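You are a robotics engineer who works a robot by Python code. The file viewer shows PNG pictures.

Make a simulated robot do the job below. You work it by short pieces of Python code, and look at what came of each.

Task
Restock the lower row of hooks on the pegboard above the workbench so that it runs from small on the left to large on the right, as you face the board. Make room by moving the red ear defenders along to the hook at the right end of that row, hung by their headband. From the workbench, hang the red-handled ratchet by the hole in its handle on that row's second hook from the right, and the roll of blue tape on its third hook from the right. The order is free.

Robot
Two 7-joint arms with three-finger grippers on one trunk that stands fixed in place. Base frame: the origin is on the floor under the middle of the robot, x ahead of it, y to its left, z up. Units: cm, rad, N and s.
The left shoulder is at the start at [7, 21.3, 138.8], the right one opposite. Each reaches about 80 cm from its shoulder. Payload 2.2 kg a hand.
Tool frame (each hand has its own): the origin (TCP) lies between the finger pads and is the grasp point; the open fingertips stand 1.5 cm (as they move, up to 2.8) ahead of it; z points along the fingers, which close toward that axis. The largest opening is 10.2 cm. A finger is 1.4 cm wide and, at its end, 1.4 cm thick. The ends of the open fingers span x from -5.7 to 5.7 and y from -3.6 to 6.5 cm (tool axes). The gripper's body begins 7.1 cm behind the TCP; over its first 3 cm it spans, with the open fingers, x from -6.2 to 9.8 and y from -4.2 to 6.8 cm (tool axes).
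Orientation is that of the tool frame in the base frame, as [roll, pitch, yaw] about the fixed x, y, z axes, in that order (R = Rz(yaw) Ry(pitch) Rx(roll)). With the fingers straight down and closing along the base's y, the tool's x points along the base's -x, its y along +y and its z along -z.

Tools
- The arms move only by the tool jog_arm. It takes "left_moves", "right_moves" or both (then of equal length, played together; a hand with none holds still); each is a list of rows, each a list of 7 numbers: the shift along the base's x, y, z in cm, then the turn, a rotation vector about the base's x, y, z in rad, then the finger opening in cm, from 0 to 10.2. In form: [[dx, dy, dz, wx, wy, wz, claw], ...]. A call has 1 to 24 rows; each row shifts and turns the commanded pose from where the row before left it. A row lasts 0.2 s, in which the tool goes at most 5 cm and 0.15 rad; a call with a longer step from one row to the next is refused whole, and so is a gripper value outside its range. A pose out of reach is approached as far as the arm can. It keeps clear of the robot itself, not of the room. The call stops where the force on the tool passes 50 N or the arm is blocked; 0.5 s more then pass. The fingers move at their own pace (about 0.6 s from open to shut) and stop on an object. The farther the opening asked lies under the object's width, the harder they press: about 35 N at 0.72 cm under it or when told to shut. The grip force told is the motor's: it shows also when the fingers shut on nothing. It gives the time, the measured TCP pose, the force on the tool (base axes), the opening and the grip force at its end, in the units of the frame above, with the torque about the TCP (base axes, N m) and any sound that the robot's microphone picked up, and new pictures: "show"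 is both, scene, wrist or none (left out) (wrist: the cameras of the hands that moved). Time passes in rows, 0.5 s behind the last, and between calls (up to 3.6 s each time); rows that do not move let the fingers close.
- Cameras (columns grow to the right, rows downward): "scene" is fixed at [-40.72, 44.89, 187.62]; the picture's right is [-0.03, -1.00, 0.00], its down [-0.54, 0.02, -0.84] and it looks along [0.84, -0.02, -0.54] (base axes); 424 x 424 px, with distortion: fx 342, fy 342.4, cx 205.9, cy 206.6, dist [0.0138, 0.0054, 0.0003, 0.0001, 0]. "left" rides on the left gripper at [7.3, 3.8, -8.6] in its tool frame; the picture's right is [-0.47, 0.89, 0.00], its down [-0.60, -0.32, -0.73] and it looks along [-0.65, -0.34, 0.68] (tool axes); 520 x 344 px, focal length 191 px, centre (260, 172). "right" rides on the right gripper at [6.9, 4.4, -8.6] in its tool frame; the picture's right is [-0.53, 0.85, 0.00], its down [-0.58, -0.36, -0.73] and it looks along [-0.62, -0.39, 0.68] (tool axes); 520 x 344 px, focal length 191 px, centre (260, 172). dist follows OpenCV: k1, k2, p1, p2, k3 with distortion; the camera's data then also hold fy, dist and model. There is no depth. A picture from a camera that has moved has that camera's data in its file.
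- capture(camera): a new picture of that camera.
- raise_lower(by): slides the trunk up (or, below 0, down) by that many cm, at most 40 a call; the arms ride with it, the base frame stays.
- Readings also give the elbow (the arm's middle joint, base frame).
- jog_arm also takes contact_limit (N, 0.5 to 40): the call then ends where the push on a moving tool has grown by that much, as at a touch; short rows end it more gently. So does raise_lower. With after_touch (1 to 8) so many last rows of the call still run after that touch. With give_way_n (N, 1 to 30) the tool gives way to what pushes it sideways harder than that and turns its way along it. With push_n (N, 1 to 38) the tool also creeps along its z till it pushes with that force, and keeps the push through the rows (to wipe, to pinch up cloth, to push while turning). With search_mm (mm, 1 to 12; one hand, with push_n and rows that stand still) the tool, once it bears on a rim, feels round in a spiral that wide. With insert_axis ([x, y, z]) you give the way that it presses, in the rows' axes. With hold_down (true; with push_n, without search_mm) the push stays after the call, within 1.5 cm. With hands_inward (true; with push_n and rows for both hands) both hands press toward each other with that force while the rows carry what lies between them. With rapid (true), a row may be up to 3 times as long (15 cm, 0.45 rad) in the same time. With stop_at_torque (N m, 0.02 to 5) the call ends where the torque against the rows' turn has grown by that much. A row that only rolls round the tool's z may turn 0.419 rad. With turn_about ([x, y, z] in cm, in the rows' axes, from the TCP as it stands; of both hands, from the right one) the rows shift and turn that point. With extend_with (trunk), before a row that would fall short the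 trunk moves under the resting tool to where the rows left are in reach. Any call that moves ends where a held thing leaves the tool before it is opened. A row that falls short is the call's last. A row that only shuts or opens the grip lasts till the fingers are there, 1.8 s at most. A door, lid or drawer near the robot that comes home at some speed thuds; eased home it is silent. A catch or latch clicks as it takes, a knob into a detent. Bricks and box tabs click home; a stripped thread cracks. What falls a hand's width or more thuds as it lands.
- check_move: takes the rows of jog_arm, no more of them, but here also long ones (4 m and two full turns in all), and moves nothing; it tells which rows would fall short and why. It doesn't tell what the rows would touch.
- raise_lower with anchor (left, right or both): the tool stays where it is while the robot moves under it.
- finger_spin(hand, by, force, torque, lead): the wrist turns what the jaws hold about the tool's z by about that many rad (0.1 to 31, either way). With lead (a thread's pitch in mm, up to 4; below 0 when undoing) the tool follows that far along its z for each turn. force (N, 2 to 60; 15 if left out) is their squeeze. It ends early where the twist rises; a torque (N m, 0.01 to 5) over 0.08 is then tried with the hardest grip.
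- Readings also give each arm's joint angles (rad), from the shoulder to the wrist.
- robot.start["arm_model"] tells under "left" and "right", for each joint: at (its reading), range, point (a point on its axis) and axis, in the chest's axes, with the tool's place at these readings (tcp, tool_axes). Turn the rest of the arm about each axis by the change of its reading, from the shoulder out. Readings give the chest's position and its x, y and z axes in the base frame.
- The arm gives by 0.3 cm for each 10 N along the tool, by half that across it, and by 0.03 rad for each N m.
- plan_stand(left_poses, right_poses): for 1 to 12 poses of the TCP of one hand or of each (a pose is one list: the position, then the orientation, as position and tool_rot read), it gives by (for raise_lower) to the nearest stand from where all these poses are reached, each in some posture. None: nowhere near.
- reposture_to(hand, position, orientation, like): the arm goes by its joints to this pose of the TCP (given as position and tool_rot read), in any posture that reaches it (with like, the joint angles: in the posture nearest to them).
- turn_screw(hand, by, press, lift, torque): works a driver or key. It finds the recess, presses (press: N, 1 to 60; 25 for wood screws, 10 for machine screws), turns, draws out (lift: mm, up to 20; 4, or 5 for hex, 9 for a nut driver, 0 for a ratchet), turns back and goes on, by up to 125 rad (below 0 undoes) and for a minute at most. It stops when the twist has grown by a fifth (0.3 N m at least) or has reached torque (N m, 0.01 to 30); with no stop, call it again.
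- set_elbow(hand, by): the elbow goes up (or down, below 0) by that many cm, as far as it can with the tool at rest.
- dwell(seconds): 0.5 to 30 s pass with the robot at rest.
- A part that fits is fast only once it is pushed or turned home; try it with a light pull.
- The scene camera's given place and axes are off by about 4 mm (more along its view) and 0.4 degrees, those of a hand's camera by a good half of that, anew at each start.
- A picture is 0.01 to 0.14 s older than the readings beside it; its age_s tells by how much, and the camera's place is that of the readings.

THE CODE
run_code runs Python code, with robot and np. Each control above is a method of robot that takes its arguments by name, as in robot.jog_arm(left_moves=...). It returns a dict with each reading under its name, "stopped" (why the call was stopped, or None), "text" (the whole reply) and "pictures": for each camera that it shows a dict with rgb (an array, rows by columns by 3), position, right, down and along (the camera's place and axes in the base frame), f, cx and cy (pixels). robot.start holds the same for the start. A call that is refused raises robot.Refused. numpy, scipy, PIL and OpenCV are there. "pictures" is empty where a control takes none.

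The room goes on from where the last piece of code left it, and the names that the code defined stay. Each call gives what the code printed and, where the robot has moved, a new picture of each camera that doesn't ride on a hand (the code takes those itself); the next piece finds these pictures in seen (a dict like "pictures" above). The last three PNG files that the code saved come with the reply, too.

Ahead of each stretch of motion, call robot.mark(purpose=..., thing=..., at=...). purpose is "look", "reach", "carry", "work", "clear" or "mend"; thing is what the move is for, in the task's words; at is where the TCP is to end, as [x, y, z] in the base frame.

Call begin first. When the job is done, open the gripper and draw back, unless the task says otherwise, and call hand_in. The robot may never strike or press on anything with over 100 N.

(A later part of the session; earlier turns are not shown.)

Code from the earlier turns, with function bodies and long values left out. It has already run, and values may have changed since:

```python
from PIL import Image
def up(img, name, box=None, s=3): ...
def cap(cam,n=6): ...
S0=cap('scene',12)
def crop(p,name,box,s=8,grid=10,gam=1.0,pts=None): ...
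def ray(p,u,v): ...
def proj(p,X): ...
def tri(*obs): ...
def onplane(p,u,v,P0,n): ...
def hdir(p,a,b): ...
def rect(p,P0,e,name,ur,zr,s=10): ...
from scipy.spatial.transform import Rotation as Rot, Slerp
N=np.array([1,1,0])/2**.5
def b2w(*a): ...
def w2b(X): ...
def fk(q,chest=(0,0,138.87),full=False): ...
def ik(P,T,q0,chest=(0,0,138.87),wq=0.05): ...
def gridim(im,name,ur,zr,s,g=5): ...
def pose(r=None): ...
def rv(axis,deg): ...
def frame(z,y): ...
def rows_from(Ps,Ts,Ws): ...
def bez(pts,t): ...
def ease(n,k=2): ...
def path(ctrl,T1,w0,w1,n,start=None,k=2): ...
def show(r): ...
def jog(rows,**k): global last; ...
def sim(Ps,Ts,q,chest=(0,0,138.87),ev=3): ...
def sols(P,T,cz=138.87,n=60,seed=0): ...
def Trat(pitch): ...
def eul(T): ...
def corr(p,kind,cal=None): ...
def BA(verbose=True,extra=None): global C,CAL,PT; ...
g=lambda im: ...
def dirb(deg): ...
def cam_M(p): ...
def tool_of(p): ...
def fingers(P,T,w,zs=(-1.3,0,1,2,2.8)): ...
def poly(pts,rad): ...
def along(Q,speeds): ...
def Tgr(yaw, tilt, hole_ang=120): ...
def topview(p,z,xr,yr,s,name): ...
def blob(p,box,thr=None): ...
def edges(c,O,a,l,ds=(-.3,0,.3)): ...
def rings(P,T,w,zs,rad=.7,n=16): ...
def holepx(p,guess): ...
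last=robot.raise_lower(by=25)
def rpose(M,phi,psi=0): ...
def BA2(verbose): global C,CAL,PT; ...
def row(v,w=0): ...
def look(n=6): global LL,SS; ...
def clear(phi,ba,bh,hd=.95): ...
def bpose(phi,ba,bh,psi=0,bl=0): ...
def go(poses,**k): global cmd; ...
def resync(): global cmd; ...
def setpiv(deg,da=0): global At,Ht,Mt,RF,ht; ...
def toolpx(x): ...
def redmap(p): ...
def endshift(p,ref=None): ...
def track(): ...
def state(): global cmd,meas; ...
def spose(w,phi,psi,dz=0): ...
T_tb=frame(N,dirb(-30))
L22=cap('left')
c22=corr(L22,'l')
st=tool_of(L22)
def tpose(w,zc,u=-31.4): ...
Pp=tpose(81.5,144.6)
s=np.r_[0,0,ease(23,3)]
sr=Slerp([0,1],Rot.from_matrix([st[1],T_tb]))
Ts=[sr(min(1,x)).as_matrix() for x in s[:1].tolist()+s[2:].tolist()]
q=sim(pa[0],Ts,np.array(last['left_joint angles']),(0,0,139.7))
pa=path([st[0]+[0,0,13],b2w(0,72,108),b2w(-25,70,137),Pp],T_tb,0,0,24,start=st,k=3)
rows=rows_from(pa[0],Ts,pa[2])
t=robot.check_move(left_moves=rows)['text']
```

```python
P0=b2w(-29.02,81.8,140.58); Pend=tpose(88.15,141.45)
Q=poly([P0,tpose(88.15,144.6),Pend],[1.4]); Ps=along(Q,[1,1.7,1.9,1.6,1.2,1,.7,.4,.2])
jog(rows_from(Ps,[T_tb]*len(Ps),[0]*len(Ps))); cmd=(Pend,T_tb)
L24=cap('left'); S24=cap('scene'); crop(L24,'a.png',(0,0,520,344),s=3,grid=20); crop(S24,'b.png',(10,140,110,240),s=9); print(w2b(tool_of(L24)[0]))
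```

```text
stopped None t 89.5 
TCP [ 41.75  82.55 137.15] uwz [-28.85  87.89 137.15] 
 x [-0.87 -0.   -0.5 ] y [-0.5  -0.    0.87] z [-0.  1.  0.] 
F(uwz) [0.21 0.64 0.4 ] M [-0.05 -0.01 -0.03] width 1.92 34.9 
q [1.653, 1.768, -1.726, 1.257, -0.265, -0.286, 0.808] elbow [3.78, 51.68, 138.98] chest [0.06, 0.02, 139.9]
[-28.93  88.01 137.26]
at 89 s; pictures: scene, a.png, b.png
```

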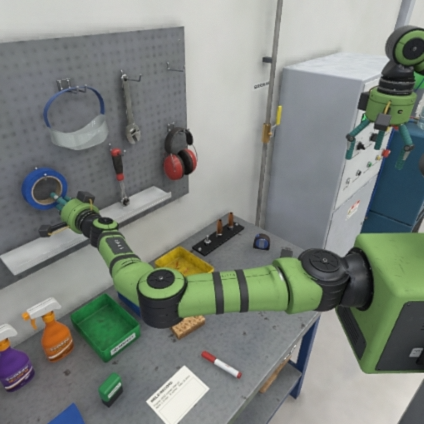

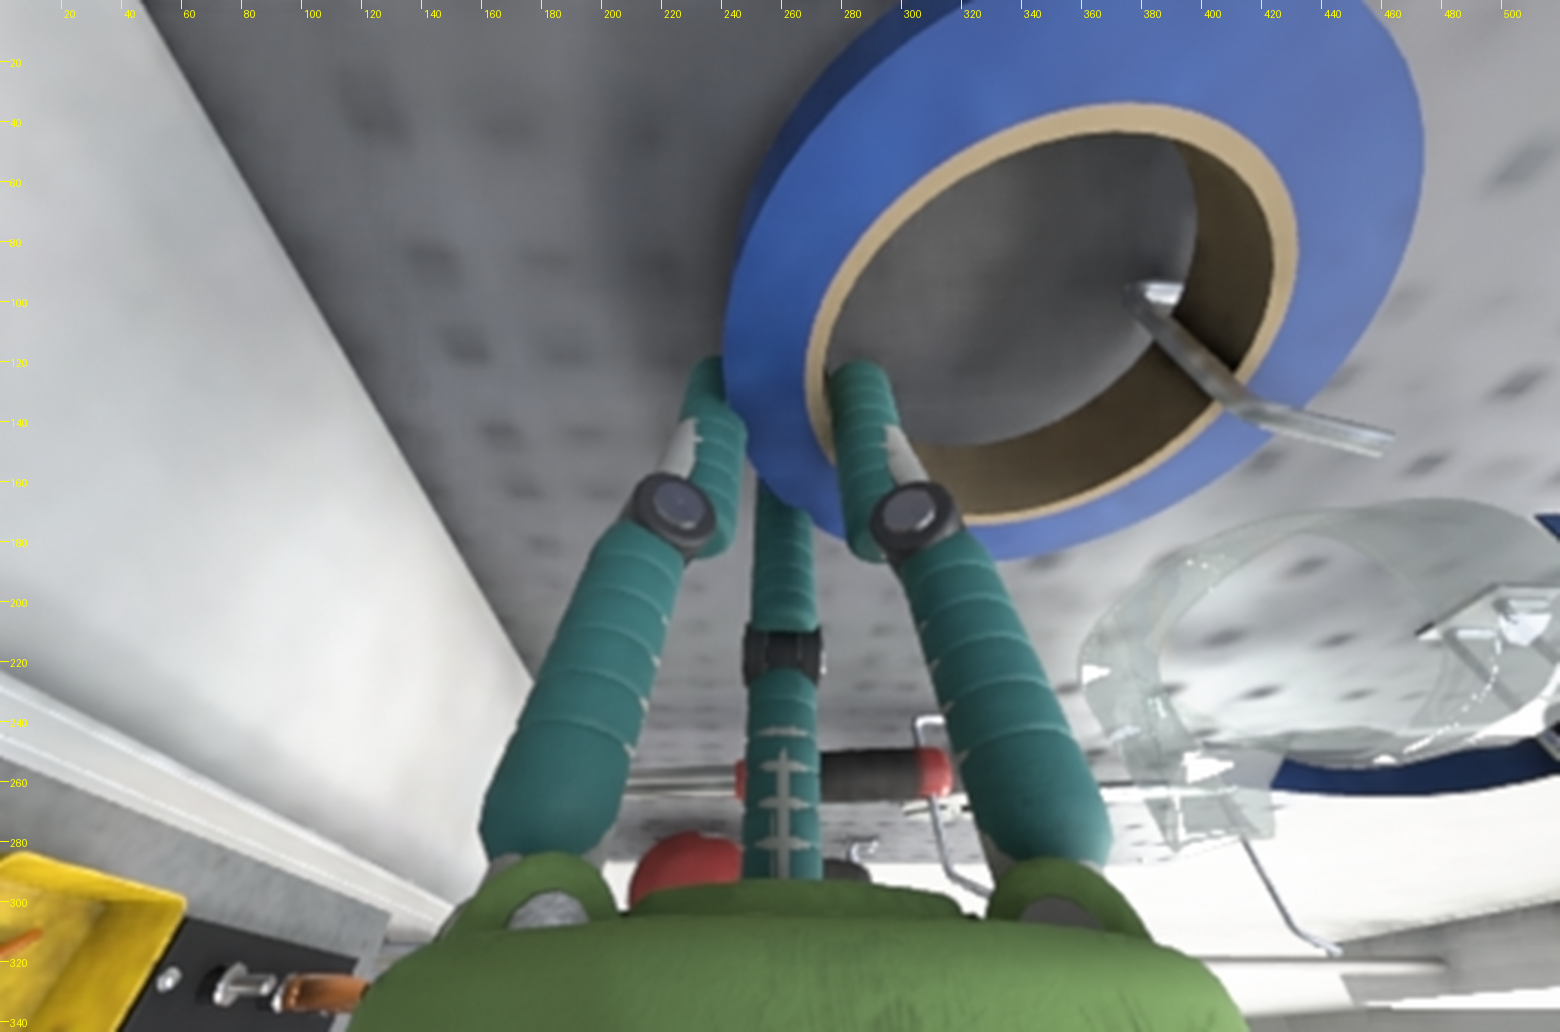

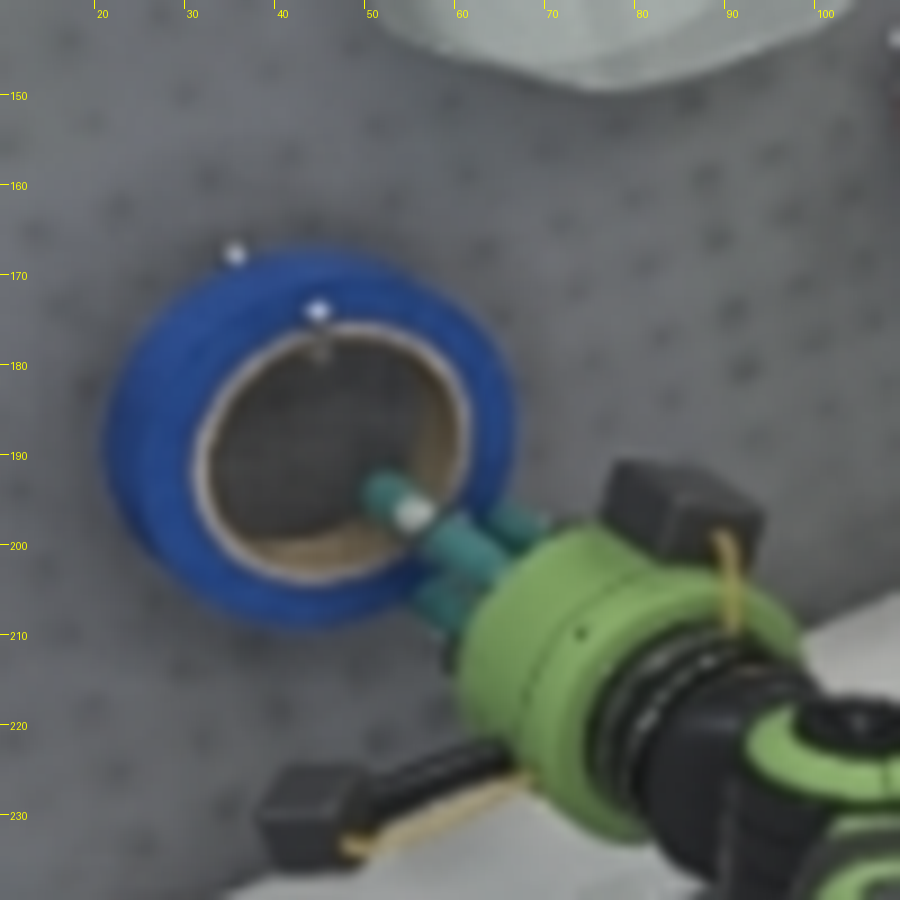

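```python
rows=[row([0,0,0],4.6)]+[row(-N*d,w) for d,w in [(1.5,4.6),(2.5,4.6),(3.2,4.6),(3.4,6),(3,8),(2,10),(1,10)]]
t=robot.check_move(left_moves=rows)['text']; print(t)
robot.mark(purpose='clear',thing='roll of blue tape',at=list(map(float,Pend-16.6*N)))
jog(rows)
L25=cap('left'); S25=cap('scene',10); crop(L25,'a.png',(0,0,520,344),s=2,grid=0); crop(S25,'b.png',(0,40,220,240),s=5,grid=0)
Image.fromarray(np.hstack([S0['rgb'],S25['rgb'],np.clip(np.abs(S25['rgb'].astype(int)-S0['rgb'])*3,0,255).astype(np.uint8)])).resize((1908,636)).save('c.png')
```

```text
every row is in reach
stopped None t 91.7 
TCP [ 30.12  70.77 137.04] uwz [-28.74  71.34 137.04] 
 x [-0.86 -0.   -0.5 ] y [-0.5   0.    0.86] z [-0.  1. -0.] 
F(uwz) [-0.07  0.07  0.7 ] M [ 0.01 -0.02  0.02] width 9.78 0.0 
q [1.574, 2.304, -1.656, 2.037, -0.162, -0.527, 0.672] elbow [-11.11, 45.67, 139.31] chest [0.04, -0.09, 139.7]
at 92 s; pictures: scene, a.png, b.png, c.png
```

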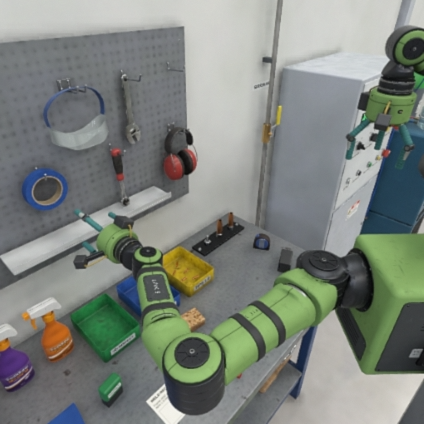

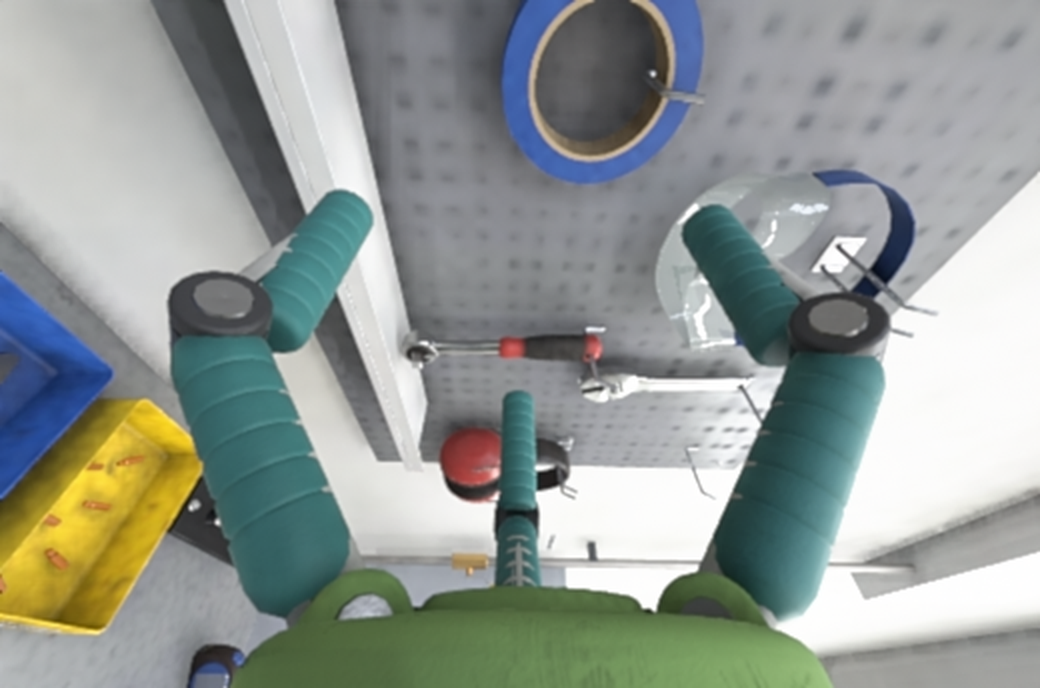

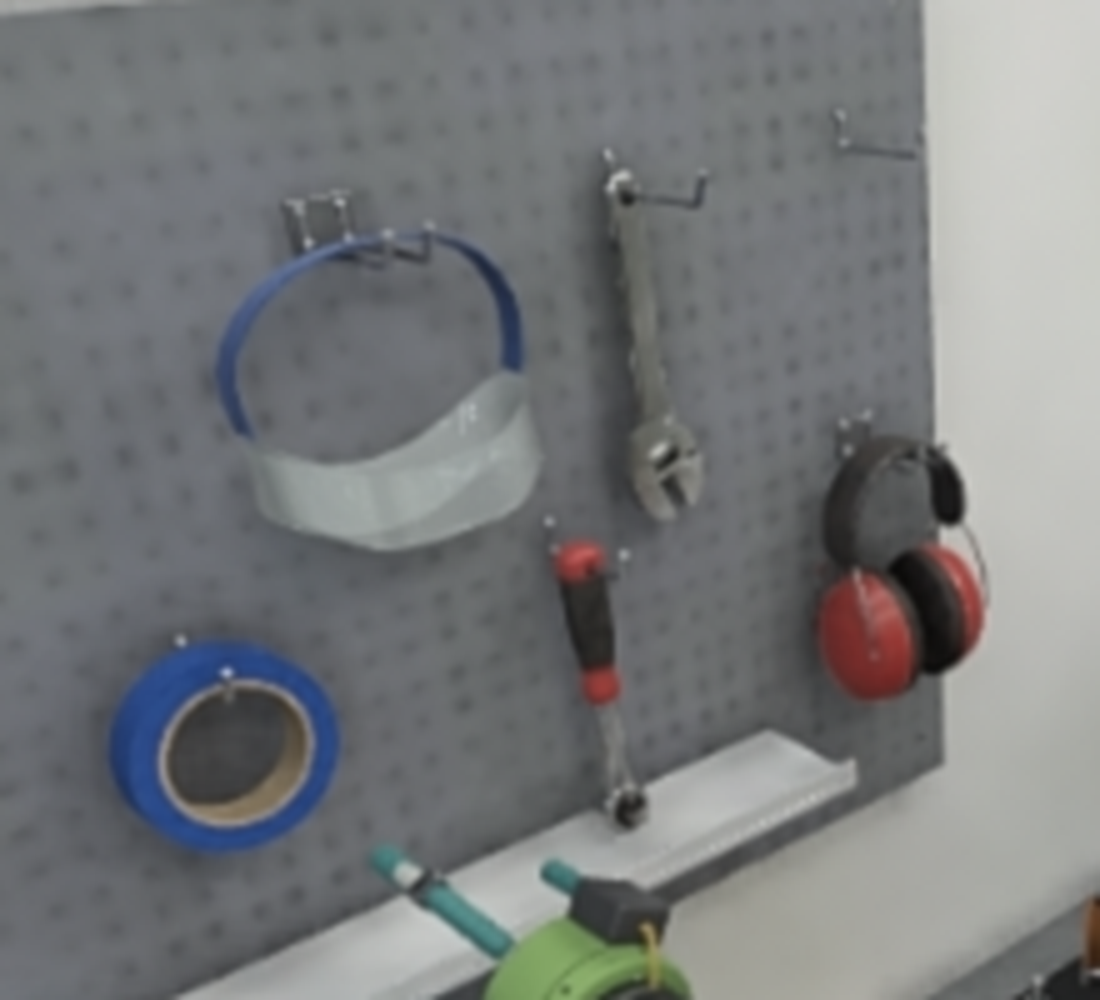

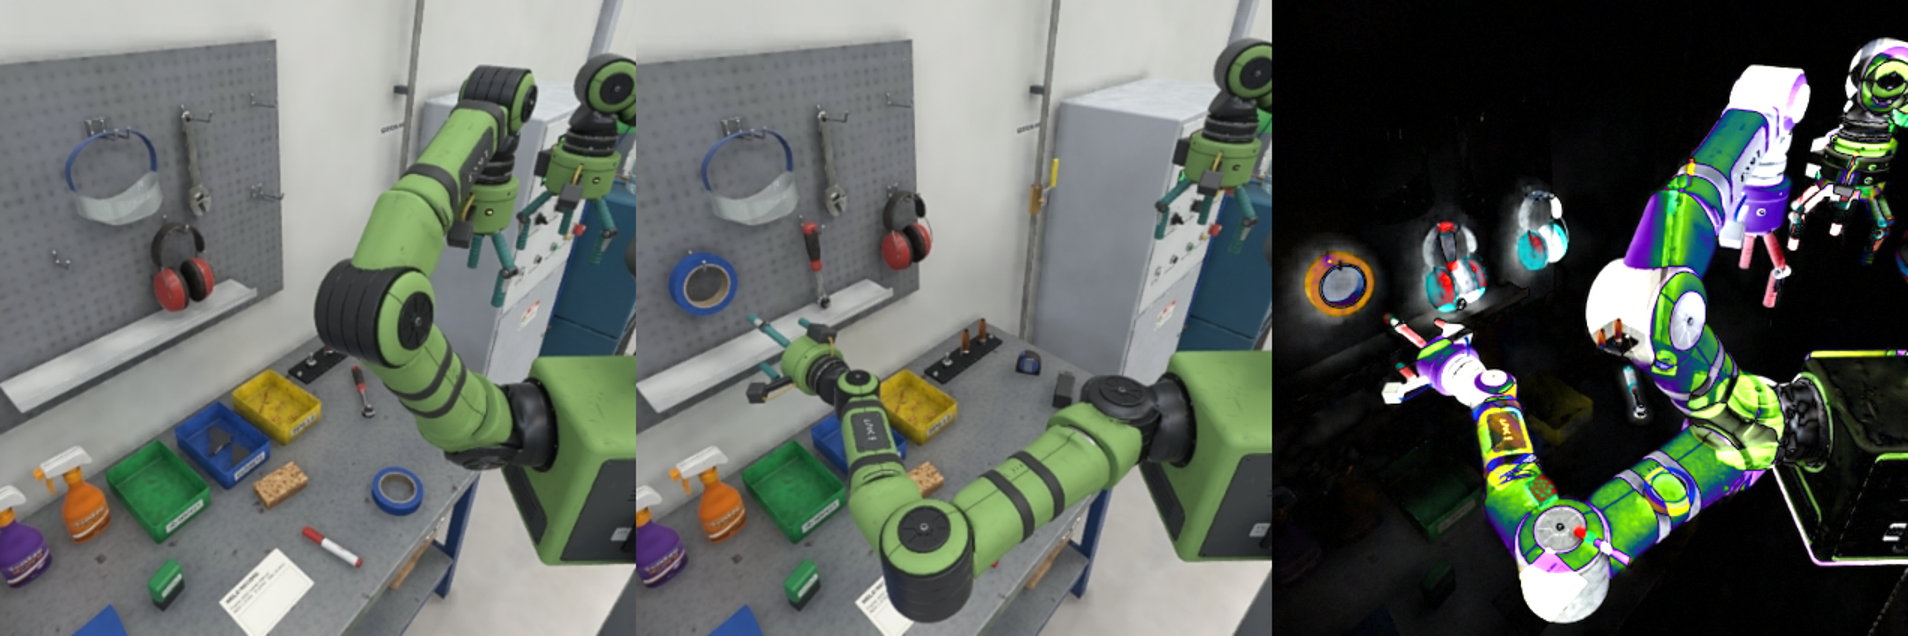

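Request:
hand_in()

```text
Handed in.
```

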